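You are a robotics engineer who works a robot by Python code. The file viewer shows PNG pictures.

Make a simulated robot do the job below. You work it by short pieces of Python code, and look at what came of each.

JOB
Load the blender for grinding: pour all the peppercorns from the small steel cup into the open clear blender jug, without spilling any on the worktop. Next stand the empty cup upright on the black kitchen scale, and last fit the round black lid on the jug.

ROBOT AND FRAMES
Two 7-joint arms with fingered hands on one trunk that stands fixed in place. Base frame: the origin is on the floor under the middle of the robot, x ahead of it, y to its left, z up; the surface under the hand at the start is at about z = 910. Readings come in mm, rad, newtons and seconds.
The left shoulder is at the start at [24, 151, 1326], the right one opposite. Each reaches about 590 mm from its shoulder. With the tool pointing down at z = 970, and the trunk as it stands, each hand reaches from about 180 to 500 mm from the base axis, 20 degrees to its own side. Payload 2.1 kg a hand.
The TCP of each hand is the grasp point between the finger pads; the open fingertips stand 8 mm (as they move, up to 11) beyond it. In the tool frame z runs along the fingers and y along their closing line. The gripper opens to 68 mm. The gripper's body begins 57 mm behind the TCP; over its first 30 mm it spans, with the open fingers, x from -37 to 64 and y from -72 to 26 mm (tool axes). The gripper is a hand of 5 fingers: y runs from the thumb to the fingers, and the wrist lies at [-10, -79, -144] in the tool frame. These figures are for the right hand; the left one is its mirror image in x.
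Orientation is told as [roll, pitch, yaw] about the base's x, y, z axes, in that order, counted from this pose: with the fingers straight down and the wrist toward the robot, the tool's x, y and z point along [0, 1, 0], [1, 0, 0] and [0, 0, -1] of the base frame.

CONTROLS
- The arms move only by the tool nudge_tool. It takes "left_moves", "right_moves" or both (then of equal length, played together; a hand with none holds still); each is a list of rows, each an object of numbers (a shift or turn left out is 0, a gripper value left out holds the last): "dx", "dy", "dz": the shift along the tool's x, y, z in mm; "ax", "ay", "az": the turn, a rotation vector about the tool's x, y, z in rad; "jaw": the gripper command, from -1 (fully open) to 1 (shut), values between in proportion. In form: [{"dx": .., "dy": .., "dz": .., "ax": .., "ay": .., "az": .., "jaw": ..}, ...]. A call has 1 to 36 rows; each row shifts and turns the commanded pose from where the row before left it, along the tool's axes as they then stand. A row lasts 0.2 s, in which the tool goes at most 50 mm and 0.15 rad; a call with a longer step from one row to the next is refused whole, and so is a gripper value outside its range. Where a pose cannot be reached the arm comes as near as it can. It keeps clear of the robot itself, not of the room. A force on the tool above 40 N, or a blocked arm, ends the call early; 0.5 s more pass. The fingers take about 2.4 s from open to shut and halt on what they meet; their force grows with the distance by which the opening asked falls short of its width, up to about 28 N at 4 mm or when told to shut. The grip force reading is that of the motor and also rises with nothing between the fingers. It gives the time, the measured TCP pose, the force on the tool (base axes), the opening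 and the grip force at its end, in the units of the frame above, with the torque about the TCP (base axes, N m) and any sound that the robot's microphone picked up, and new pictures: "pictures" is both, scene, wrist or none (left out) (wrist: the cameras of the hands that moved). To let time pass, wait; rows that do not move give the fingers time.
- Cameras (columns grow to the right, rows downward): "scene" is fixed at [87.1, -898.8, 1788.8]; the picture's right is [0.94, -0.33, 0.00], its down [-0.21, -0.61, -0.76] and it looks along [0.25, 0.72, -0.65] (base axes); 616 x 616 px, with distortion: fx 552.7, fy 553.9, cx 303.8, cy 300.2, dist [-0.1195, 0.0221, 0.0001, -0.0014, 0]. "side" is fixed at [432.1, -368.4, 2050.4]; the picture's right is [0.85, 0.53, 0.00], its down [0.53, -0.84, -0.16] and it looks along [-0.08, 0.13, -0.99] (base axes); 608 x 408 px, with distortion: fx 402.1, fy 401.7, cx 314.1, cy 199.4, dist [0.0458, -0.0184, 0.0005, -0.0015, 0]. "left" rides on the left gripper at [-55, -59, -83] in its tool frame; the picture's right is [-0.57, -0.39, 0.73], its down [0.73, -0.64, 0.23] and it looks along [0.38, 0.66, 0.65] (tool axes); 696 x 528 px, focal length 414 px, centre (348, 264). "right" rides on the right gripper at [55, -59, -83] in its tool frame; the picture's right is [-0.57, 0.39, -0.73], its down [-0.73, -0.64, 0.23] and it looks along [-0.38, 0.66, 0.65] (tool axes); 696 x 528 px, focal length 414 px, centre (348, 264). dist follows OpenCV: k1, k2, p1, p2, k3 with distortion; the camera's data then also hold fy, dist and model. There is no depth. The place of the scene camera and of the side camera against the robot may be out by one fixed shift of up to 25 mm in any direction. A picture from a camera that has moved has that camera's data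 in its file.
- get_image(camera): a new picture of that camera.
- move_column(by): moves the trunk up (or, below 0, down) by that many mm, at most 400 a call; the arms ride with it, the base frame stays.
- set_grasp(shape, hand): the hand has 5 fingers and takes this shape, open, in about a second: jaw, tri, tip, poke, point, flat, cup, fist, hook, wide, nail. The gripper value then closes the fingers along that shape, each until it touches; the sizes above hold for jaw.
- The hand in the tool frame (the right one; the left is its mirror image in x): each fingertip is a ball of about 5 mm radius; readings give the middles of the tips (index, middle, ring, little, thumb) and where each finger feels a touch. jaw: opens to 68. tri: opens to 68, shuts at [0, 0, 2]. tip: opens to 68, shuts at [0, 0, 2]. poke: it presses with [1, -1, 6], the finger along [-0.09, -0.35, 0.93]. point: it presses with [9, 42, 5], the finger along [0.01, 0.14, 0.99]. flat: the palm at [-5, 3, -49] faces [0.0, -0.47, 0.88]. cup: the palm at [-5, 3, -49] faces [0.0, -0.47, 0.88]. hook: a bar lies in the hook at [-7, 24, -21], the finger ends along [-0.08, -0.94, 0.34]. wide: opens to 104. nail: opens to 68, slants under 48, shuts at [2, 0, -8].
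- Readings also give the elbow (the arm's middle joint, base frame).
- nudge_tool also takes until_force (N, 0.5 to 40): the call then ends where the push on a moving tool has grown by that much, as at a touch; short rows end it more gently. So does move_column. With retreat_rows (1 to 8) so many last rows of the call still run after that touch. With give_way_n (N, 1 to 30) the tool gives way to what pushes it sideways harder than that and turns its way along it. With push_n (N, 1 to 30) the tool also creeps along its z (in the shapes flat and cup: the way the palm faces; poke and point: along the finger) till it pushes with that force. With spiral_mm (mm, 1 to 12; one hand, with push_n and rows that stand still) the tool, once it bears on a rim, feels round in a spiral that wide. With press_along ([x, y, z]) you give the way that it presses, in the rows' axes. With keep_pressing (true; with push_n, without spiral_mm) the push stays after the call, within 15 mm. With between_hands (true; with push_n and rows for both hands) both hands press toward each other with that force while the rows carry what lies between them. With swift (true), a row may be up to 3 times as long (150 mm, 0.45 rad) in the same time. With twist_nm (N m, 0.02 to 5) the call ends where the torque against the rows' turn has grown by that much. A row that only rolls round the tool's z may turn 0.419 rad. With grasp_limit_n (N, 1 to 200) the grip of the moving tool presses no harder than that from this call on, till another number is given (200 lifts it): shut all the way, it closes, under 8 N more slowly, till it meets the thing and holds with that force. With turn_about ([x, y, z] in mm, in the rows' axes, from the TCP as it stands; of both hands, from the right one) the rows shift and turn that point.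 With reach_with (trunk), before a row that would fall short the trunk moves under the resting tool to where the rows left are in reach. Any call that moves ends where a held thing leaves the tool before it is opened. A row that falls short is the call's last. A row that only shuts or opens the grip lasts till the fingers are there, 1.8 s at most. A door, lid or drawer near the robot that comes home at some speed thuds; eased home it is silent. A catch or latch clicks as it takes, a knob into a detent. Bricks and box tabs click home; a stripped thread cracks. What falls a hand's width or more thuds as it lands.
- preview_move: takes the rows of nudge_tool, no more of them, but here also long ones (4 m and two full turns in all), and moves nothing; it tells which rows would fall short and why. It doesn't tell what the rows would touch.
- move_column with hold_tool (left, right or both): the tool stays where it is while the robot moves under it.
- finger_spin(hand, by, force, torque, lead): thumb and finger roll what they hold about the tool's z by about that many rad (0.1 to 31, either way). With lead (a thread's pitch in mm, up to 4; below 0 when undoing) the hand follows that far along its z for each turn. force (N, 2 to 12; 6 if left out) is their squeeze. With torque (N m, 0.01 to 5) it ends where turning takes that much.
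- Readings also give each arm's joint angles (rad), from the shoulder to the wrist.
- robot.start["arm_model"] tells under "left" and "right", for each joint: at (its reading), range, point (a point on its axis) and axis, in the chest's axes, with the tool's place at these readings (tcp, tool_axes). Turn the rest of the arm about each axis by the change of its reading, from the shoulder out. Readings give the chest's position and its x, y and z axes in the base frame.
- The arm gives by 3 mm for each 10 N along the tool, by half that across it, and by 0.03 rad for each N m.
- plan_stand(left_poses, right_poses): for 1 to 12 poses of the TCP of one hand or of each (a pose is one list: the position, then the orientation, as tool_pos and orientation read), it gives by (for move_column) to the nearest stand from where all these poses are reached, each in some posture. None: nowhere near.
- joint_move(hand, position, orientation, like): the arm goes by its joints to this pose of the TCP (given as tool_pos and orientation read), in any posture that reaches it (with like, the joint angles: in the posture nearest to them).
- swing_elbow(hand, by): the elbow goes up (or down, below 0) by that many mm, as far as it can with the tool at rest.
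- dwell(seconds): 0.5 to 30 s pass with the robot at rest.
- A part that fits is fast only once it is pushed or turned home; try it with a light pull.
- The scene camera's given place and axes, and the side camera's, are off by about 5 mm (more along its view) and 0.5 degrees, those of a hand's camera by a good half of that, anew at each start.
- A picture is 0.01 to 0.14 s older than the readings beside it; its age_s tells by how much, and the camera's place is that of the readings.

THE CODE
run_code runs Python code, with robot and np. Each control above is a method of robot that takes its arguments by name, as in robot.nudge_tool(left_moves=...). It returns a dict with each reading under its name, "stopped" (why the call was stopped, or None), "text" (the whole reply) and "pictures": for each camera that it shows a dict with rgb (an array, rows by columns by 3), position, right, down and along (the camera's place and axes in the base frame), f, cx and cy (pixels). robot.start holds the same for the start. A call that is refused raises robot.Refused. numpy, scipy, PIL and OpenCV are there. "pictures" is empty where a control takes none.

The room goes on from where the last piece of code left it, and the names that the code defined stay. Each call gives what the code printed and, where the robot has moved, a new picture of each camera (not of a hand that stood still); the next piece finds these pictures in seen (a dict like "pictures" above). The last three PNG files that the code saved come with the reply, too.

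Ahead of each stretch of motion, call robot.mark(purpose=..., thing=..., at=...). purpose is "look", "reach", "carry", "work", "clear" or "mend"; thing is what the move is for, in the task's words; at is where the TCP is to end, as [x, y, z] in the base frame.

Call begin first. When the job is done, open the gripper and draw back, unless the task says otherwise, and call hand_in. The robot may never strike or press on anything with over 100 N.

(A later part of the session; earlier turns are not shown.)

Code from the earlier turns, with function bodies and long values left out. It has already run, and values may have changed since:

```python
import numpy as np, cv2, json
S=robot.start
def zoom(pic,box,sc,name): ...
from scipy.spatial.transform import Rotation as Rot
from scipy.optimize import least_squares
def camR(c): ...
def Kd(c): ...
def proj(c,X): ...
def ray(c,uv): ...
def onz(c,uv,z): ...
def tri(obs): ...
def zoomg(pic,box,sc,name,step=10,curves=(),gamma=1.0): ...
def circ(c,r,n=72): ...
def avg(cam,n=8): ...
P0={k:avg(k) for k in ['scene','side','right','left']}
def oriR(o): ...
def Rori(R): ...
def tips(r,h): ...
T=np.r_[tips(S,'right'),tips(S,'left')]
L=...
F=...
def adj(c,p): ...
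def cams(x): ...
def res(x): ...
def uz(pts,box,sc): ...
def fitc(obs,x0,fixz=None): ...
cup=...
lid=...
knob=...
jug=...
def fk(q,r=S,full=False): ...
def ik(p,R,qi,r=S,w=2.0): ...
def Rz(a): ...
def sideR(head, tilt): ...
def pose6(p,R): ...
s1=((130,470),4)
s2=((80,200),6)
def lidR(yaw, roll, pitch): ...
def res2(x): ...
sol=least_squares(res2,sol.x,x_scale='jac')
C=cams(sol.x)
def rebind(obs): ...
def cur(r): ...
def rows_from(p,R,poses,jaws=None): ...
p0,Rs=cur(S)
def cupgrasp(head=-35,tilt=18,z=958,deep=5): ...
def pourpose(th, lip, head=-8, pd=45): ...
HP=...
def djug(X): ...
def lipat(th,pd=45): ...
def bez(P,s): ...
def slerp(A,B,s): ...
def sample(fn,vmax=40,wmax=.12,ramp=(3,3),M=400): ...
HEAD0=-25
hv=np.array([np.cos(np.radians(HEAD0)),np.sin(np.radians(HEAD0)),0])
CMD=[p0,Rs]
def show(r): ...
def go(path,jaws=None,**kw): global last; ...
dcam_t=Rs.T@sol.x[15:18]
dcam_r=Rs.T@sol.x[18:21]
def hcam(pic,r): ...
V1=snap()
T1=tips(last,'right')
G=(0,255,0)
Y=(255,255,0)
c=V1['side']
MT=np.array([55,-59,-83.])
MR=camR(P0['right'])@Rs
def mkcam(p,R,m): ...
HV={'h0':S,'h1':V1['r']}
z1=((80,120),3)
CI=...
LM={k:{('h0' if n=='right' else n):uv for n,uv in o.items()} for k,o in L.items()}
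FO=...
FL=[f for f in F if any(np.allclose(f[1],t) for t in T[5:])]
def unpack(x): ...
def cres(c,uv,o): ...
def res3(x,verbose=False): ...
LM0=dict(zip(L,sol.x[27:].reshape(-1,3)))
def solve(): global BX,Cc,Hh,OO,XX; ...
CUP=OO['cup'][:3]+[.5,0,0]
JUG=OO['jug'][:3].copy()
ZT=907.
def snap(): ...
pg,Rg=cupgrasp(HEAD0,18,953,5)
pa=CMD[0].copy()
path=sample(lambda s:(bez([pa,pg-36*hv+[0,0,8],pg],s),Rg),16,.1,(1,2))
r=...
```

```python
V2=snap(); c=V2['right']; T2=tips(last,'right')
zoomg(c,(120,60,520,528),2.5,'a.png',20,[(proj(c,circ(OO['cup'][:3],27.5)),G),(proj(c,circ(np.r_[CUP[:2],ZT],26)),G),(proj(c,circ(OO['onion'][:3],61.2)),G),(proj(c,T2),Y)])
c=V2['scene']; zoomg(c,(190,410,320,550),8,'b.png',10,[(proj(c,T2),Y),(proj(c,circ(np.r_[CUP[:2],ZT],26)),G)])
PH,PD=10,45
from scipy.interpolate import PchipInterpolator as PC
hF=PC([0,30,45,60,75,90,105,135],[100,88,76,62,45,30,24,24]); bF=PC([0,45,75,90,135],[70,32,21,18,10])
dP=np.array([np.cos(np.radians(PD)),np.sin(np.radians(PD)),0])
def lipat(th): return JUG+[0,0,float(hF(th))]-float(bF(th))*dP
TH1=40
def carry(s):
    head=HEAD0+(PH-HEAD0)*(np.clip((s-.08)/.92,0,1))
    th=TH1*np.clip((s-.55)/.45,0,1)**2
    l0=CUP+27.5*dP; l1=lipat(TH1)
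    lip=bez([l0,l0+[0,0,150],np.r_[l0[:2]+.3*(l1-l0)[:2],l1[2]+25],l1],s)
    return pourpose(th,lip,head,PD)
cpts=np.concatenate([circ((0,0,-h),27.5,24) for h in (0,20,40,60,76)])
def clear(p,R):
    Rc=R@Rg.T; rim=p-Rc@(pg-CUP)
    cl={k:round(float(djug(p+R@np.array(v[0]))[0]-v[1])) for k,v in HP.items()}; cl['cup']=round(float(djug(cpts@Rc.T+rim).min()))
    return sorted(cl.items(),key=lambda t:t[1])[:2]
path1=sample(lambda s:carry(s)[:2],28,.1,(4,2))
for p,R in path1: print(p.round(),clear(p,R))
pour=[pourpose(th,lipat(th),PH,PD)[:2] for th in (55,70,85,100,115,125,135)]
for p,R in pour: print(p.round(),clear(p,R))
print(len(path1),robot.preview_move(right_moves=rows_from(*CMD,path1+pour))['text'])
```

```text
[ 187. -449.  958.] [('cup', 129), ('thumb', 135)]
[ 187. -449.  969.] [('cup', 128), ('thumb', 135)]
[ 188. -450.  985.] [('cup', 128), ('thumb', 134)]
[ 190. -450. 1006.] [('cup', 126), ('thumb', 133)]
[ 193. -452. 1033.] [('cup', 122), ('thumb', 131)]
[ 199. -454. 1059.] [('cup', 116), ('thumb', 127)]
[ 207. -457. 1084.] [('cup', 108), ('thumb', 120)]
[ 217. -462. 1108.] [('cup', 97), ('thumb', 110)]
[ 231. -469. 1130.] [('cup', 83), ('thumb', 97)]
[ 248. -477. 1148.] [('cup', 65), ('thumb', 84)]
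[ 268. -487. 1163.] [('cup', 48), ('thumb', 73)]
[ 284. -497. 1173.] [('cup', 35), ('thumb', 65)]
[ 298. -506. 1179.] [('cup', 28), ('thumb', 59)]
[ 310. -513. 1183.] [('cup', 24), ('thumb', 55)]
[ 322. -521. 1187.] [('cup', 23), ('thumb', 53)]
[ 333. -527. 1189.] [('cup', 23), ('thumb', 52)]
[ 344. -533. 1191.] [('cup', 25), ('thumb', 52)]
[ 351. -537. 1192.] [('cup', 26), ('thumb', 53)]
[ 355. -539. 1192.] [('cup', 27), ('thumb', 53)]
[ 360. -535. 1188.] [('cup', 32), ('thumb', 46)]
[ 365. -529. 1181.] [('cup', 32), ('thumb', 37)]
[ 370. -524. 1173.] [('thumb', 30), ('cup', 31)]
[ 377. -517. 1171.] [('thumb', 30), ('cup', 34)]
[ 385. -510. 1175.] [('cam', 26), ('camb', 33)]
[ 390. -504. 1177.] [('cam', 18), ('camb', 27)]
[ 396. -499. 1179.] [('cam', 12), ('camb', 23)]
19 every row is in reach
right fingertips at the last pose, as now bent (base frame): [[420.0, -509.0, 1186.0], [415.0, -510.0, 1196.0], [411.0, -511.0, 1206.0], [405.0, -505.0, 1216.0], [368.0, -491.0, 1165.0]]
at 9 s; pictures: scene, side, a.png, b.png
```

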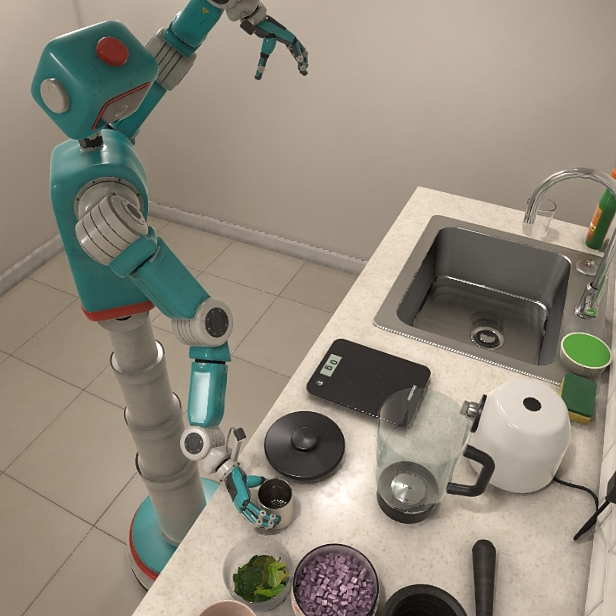

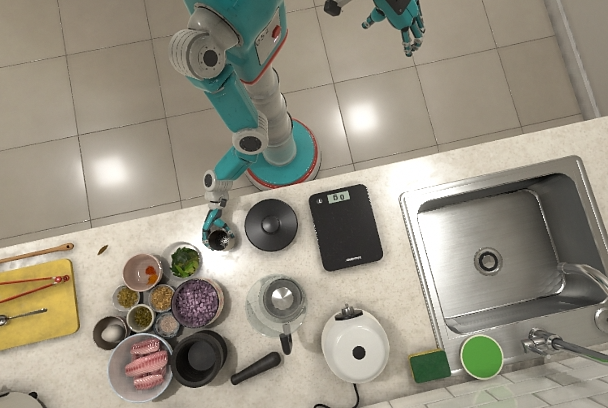

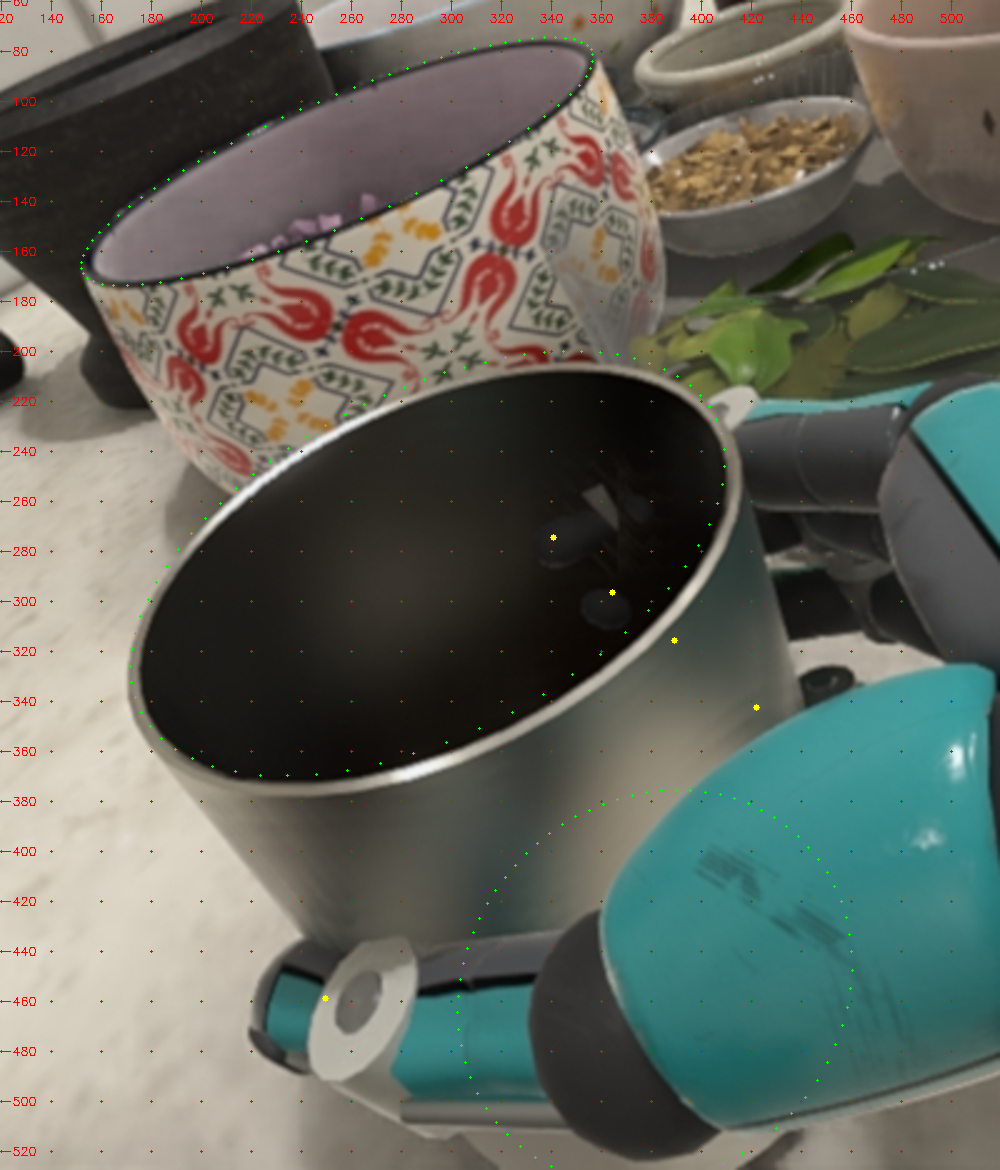

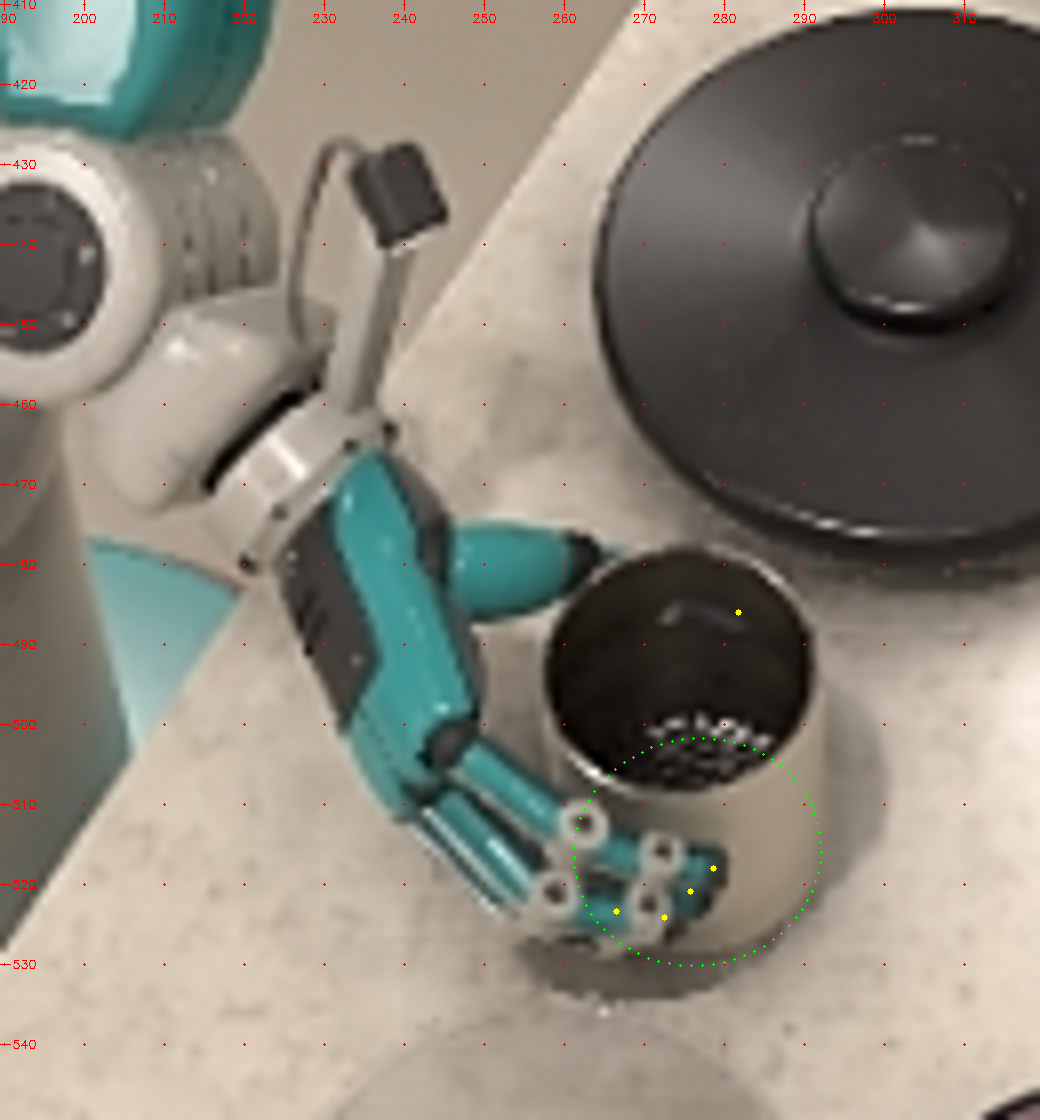

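```python
robot.mark(purpose='carry',thing='small steel cup with peppercorns to the blender jug',at=[float(v) for v in path1[-1][0]])
r=go(path1); show(r)
V3=snap()
def cupin(r):
    p,R=cur(r); Rc=R@Rg.T; rim=p-Rc@(pg-CUP); return rim,Rc
rim,Rc=cupin(last); rimc=circ((0,0,0),27.5)@Rc.T+rim; botc=circ((0,0,-74),26)@Rc.T+rim
for n,box,sc,f in [('right',(0,0,696,528),2,'a.png'),('scene',(300,320,500,540),5,'b.png'),('side',(200,220,340,370),7,'c.png')]:
    c=V3[n]; zoomg(c,box,sc,f,20,[(proj(c,rimc),Y),(proj(c,botc),Y),(proj(c,circ(JUG,68)),G)])
```

```text
stopped : None
time_s : 12.8
right_tool_pos : [357.3, -539.3, 1190.7]
right_orientation : [0.659, -0.379, -1.278]
right_ft_force : [-0.1, 0.2, -0.7]
right_wrist_torque : [-0.01, -0.03, 0.0]
right_opening : 48.7
right_grip_force : 13.9
right_shape : jaw
right_fingertips : [[5.2, 29.7, 2.8], [-7.3, 29.1, 2.0], [-18.2, 30.4, -0.3], [-28.9, 28.1, -8.0], [-0.4, -29.5, 1.5]]
right_touch : [[5.6, 25.9, 2.6], [-7.2, 27.2, 1.6], [-17.7, 27.1, -1.1], [-27.6, 23.3, -9.8], [0.0, -27.9, -0.8]]
right_joint angles : [1.04, 0.394, 1.321, 1.251, -0.014, -0.972, -0.311]
right_elbow : [191.1, -257.5, 1233.3]
right joints allow a turn about the tool's z of : [1.396, -1.047]
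chest position : [8.6, -3.1, 1327.3]
at 13 s; pictures: scene, right, side, a.png, b.png, c.png
```

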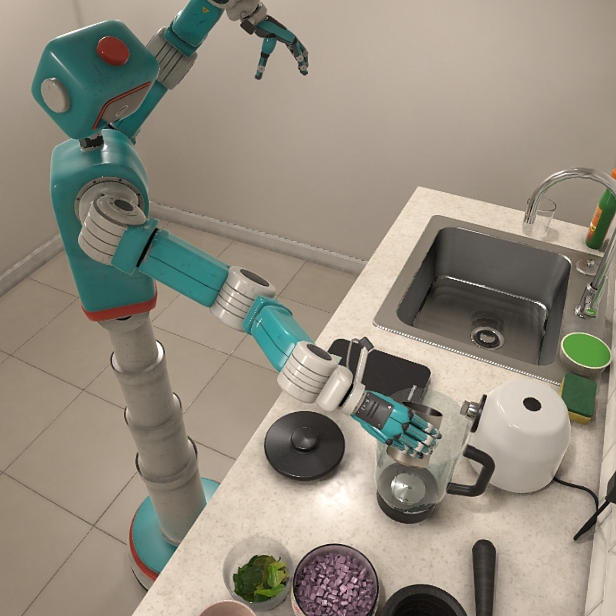

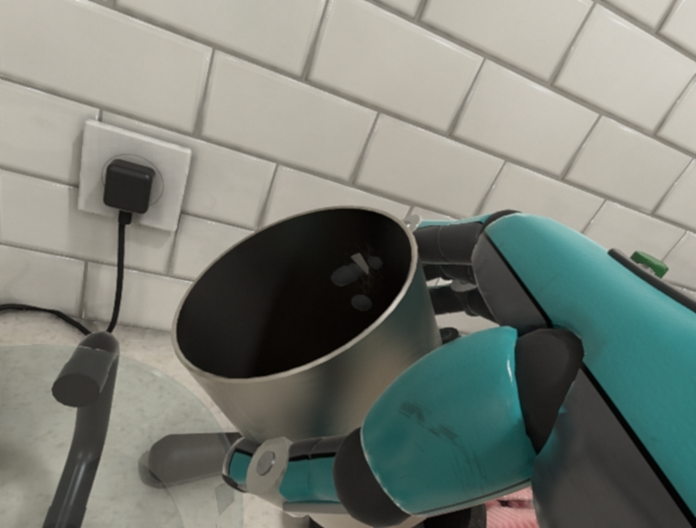

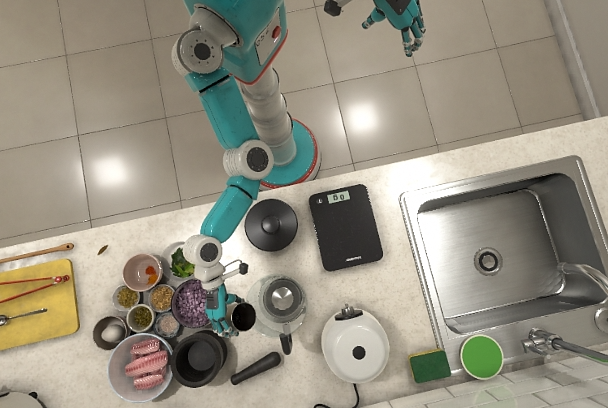

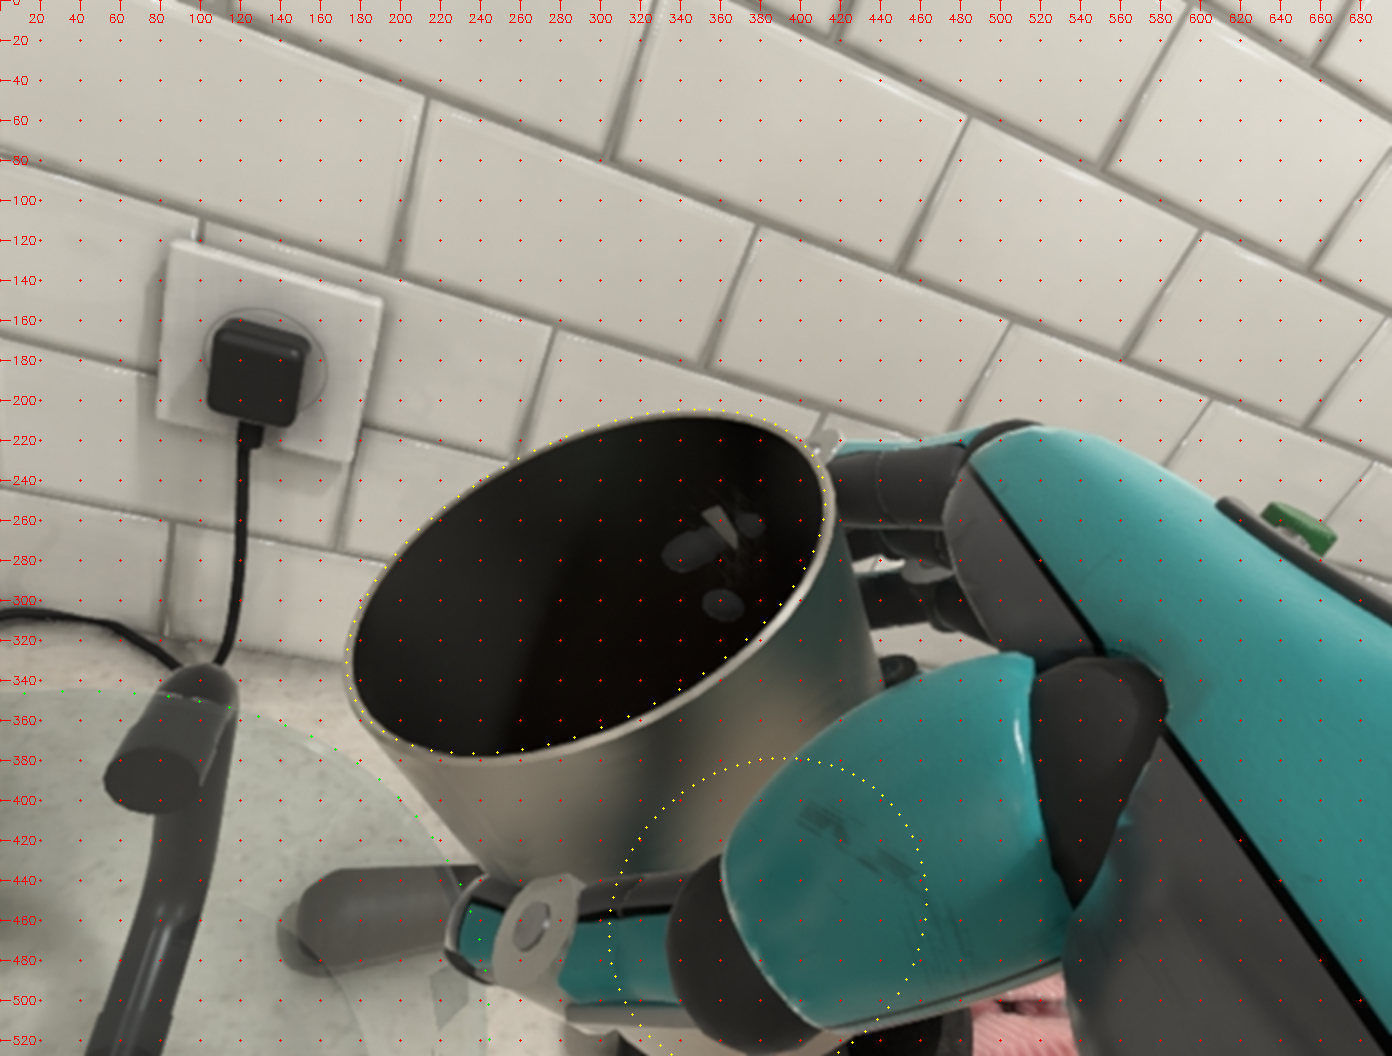

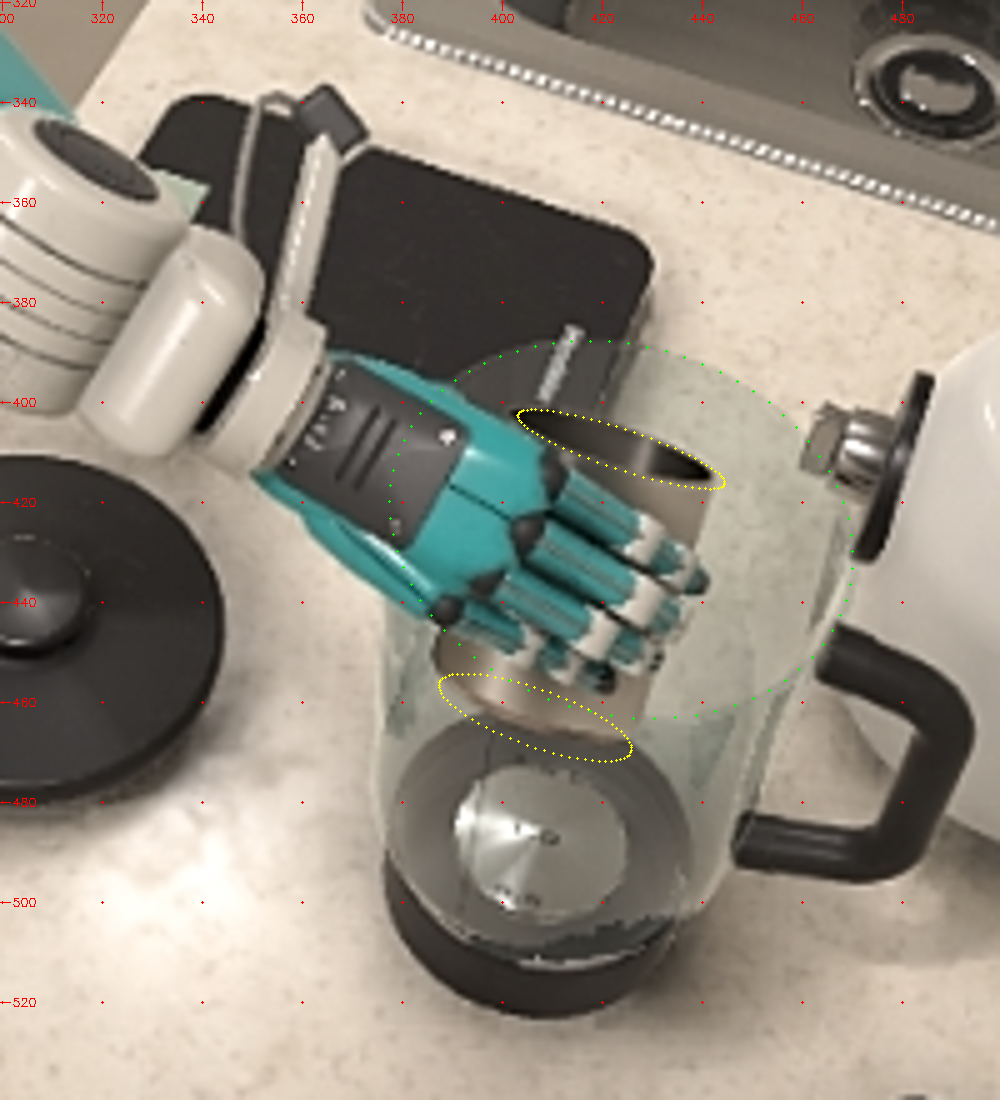

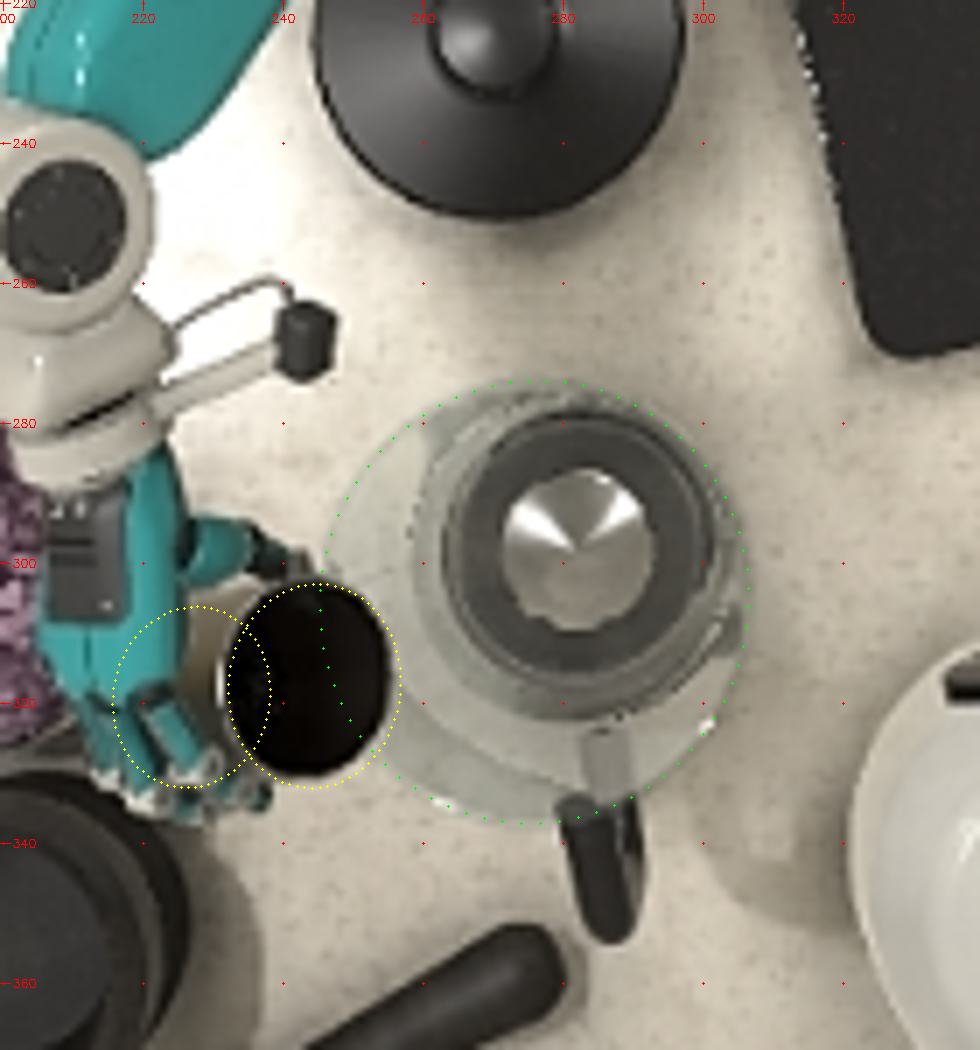

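```python
ths=np.r_[42,45.5,50,54.5,59,63.5,67.5,71,74,np.arange(76,109,1.6)]
path=[pourpose(th,lipat(th),PH,PD)[:2] for th in ths]
robot.mark(purpose='work',thing='pour the peppercorns into the blender jug',at=[float(v) for v in pourpose(128,lipat(128),PH,PD)[0]])
r=go(path); show(r); print(ths[-1],CMD[0])
V4=snap()
for n,box,sc,f in [('right',(0,0,696,528),2,'a.png'),('scene',(300,320,500,540),5,'b.png'),('side',(200,220,340,370),7,'c.png')]:
    c=V4[n]; zoomg(c,box,sc,f,0,[(proj(c,circ(JUG,68)),G)],gamma=.8)
```

```text
stopped : None
time_s : 20.0
right_tool_pos : [379.3, -514.2, 1173.9]
right_orientation : [-0.688, -0.574, -0.579]
right_ft_force : [-1.0, 0.0, -0.6]
right_wrist_torque : [0.01, -0.02, 0.0]
right_opening : 48.9
right_grip_force : 14.1
right_shape : jaw
right_fingertips : [[4.3, 29.5, 3.2], [-7.5, 29.2, 2.4], [-18.2, 30.4, -0.3], [-28.6, 26.3, -7.6], [-0.4, -29.5, 1.5]]
right_touch : [[4.7, 26.2, 3.5], [-7.4, 26.9, 3.2], [-18.1, 27.2, 0.0], [-26.6, 22.9, -10.2], [-0.1, -28.6, -0.7]]
right_joint angles : [0.878, 0.159, 0.981, 1.227, -0.843, -0.461, -0.367]
right_elbow : [193.3, -205.6, 1200.0]
right joints allow a turn about the tool's z of : [0.0, -1.571]
chest position : [10.0, -2.1, 1327.9]
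107.99999999999989 [ 380.92  -513.439 1173.14 ]
at 23 s; pictures: scene, right, side, a.png, b.png, c.png
```

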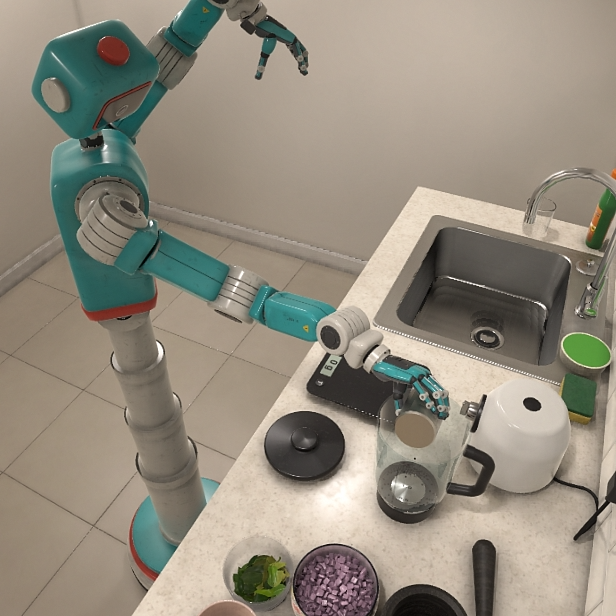

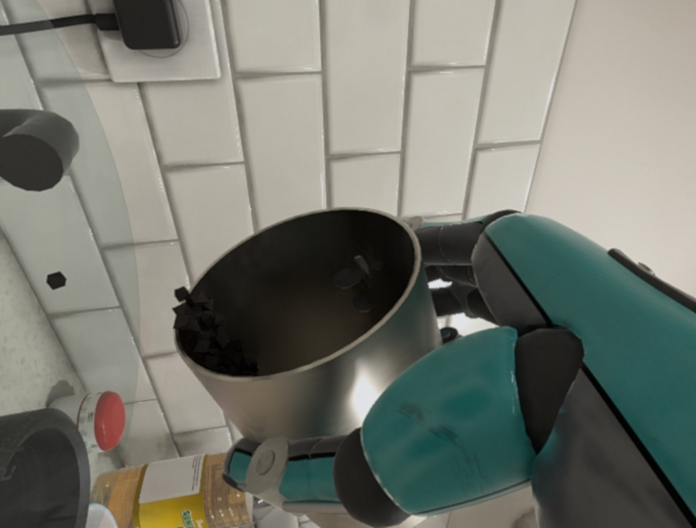

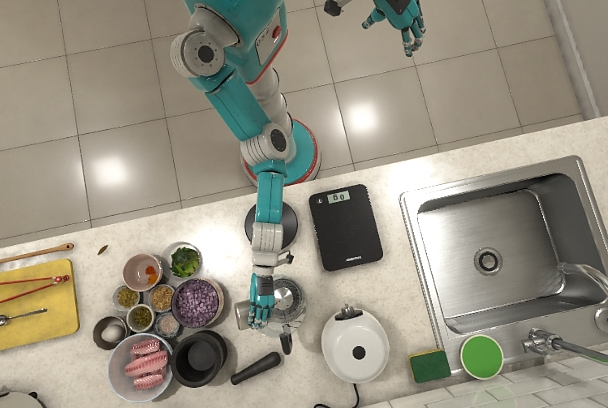

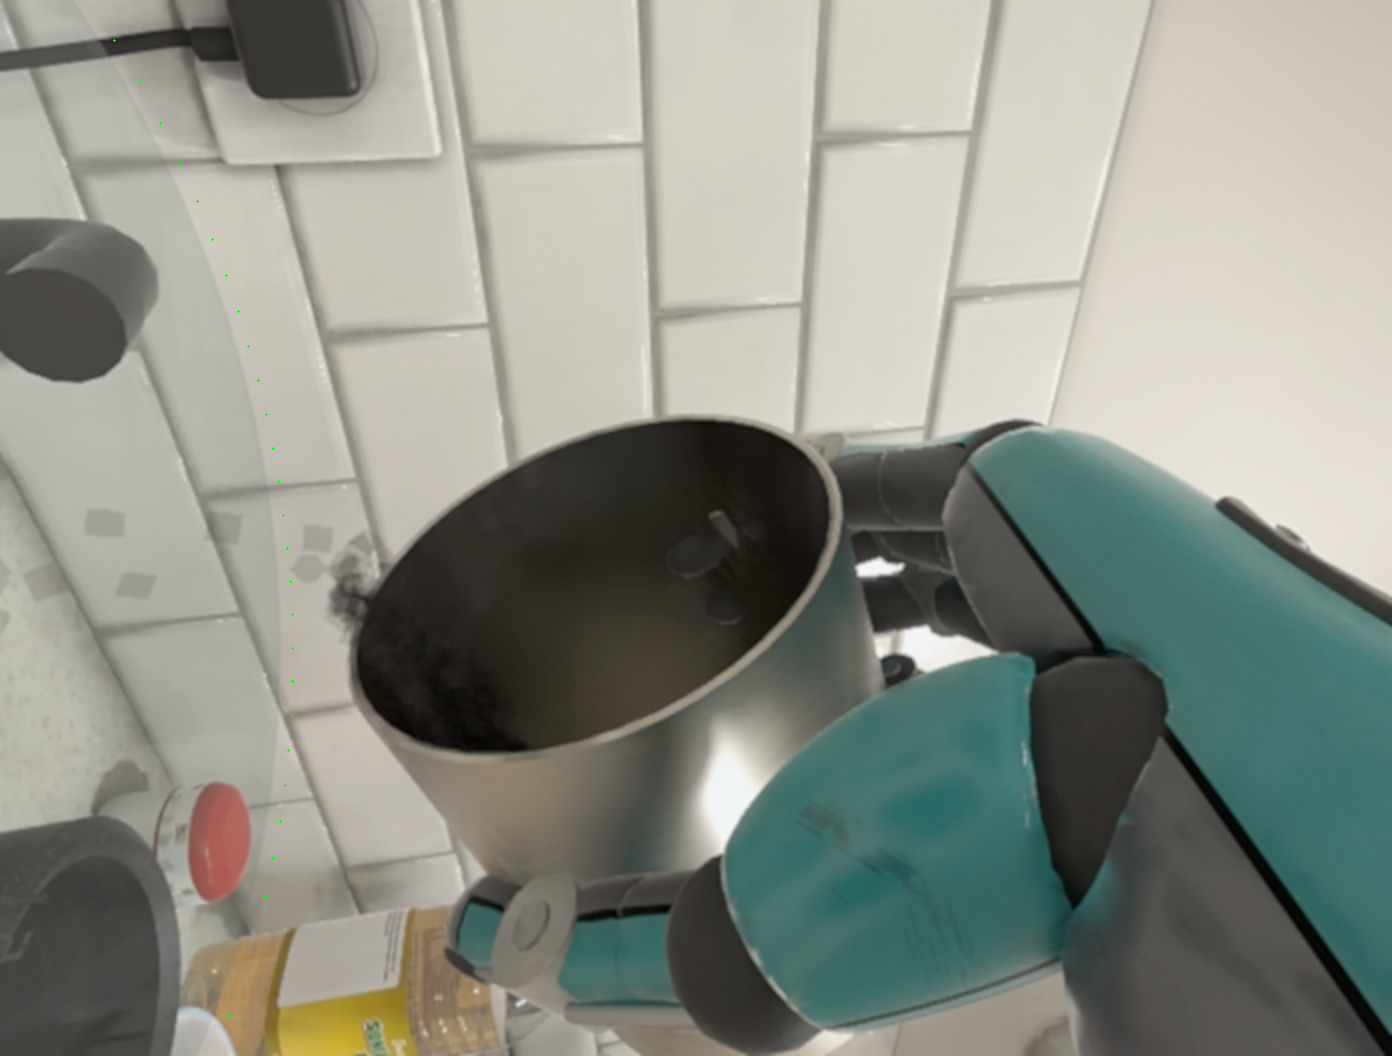

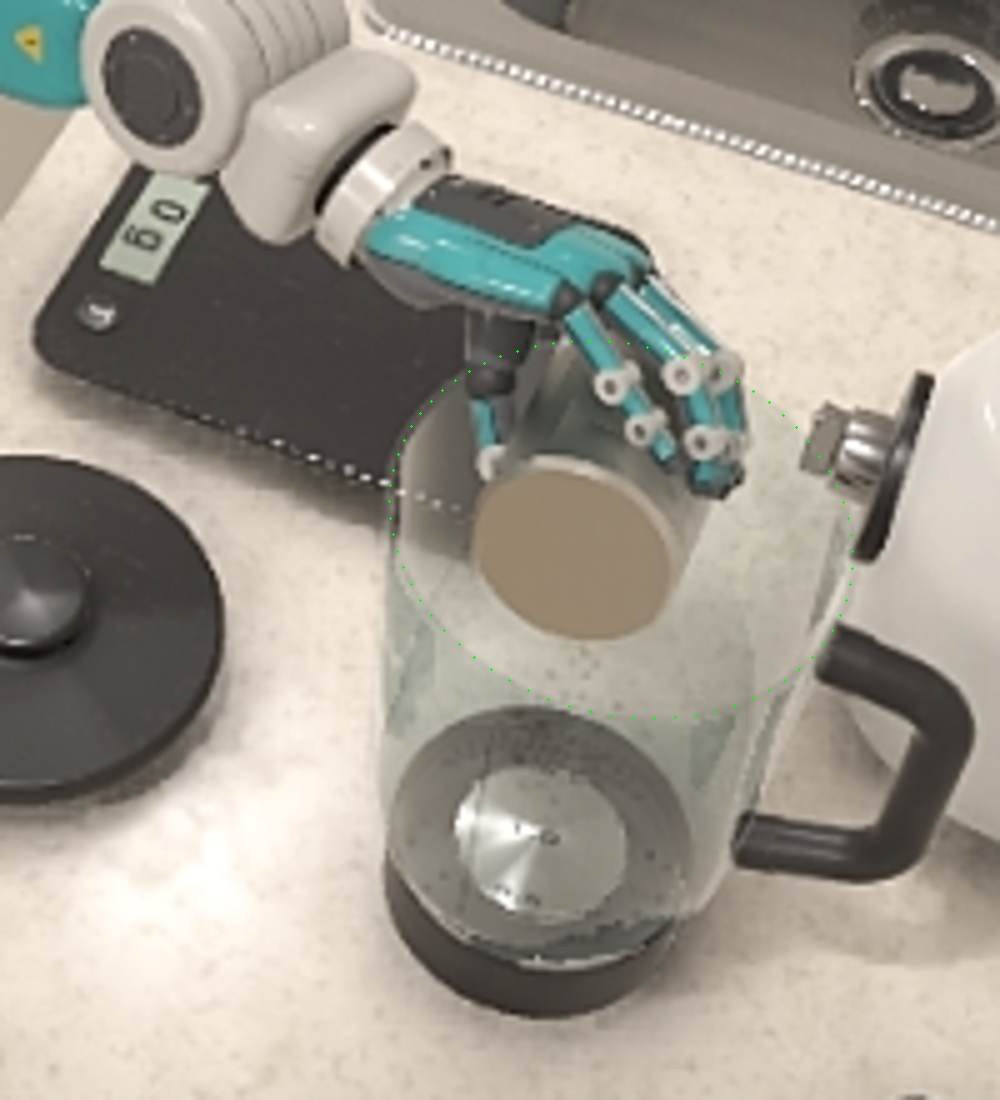

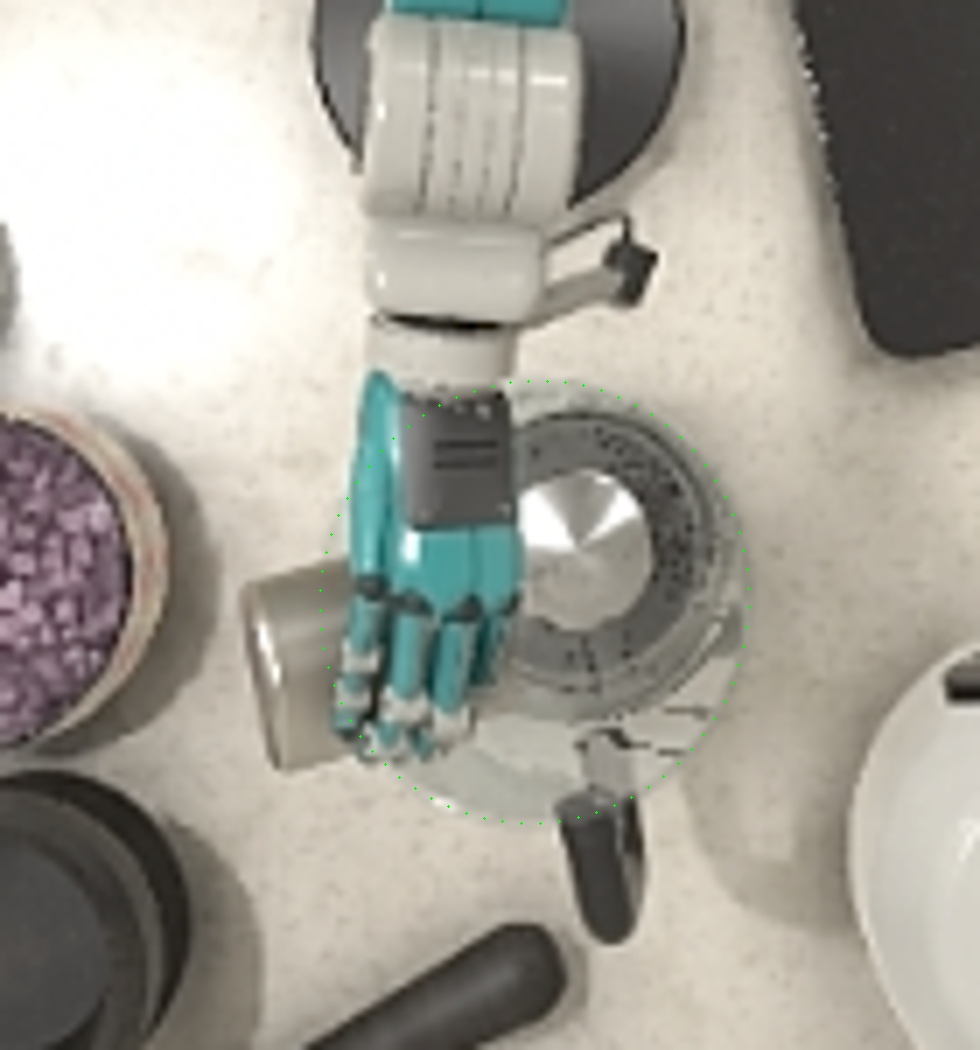

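```python
ths=np.r_[np.arange(109,122,1.),np.arange(122.5,135.1,1.55)]
path=[pourpose(th,lipat(th),PH,PD)[:2] for th in ths]
pv=robot.preview_move(right_moves=rows_from(*CMD,path))['text']; print(pv)
assert pv.startswith('every')
r=go(path+[path[-1]]*2); show(r); print(ths[-1],CMD[0],Rori(CMD[1]))
V5=snap()
for n,box,sc,f in [('right',(0,0,696,528),2,'a.png'),('scene',(300,320,500,540),5,'b.png'),('side',(200,220,340,370),7,'c.png')]:
    c=V5[n]; zoomg(c,box,sc,f,0,[(proj(c,circ(JUG,68)),G)],gamma=.7)
```

```text
every row is in reach
right fingertips at the last pose, as now bent (base frame): [[421.0, -508.0, 1185.0], [415.0, -511.0, 1195.0], [411.0, -511.0, 1206.0], [405.0, -505.0, 1216.0], [367.0, -491.0, 1165.0]]
stopped : None
time_s : 29.8
right_tool_pos : [394.9, -499.4, 1177.9]
right_orientation : [-1.195, -0.421, -0.329]
right_ft_force : [0.1, 0.4, -0.6]
right_mean force : [-0.02, -0.53, -0.58]
right_wrist_torque : [-0.02, 0.02, 0.03]
right_opening : 48.0
right_grip_force : 14.3
right_shape : jaw
right_fingertips : [[4.3, 29.5, 3.2], [-7.1, 30.2, 2.4], [-18.2, 30.4, -0.3], [-27.7, 27.6, -7.5], [-0.4, -29.5, 1.5]]
right_touch : [[3.4, 27.0, 3.3], [-7.2, 27.3, 1.9], [-18.4, 27.5, -0.1], [-28.2, 24.1, -10.5], [0.6, -27.6, -0.6]]
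right_joint angles : [0.848, 0.141, 0.866, 1.068, -1.627, -0.379, 0.061]
right_elbow : [192.5, -200.2, 1193.1]
right joints allow a turn about the tool's z of : [0.0, 0.0]
chest position : [10.4, -2.4, 1326.0]
134.89999999999998 [ 395.574 -498.785 1178.585] [-1.197 -0.418 -0.326]
at 30 s; pictures: scene, right, side, a.png, b.png, c.png
```

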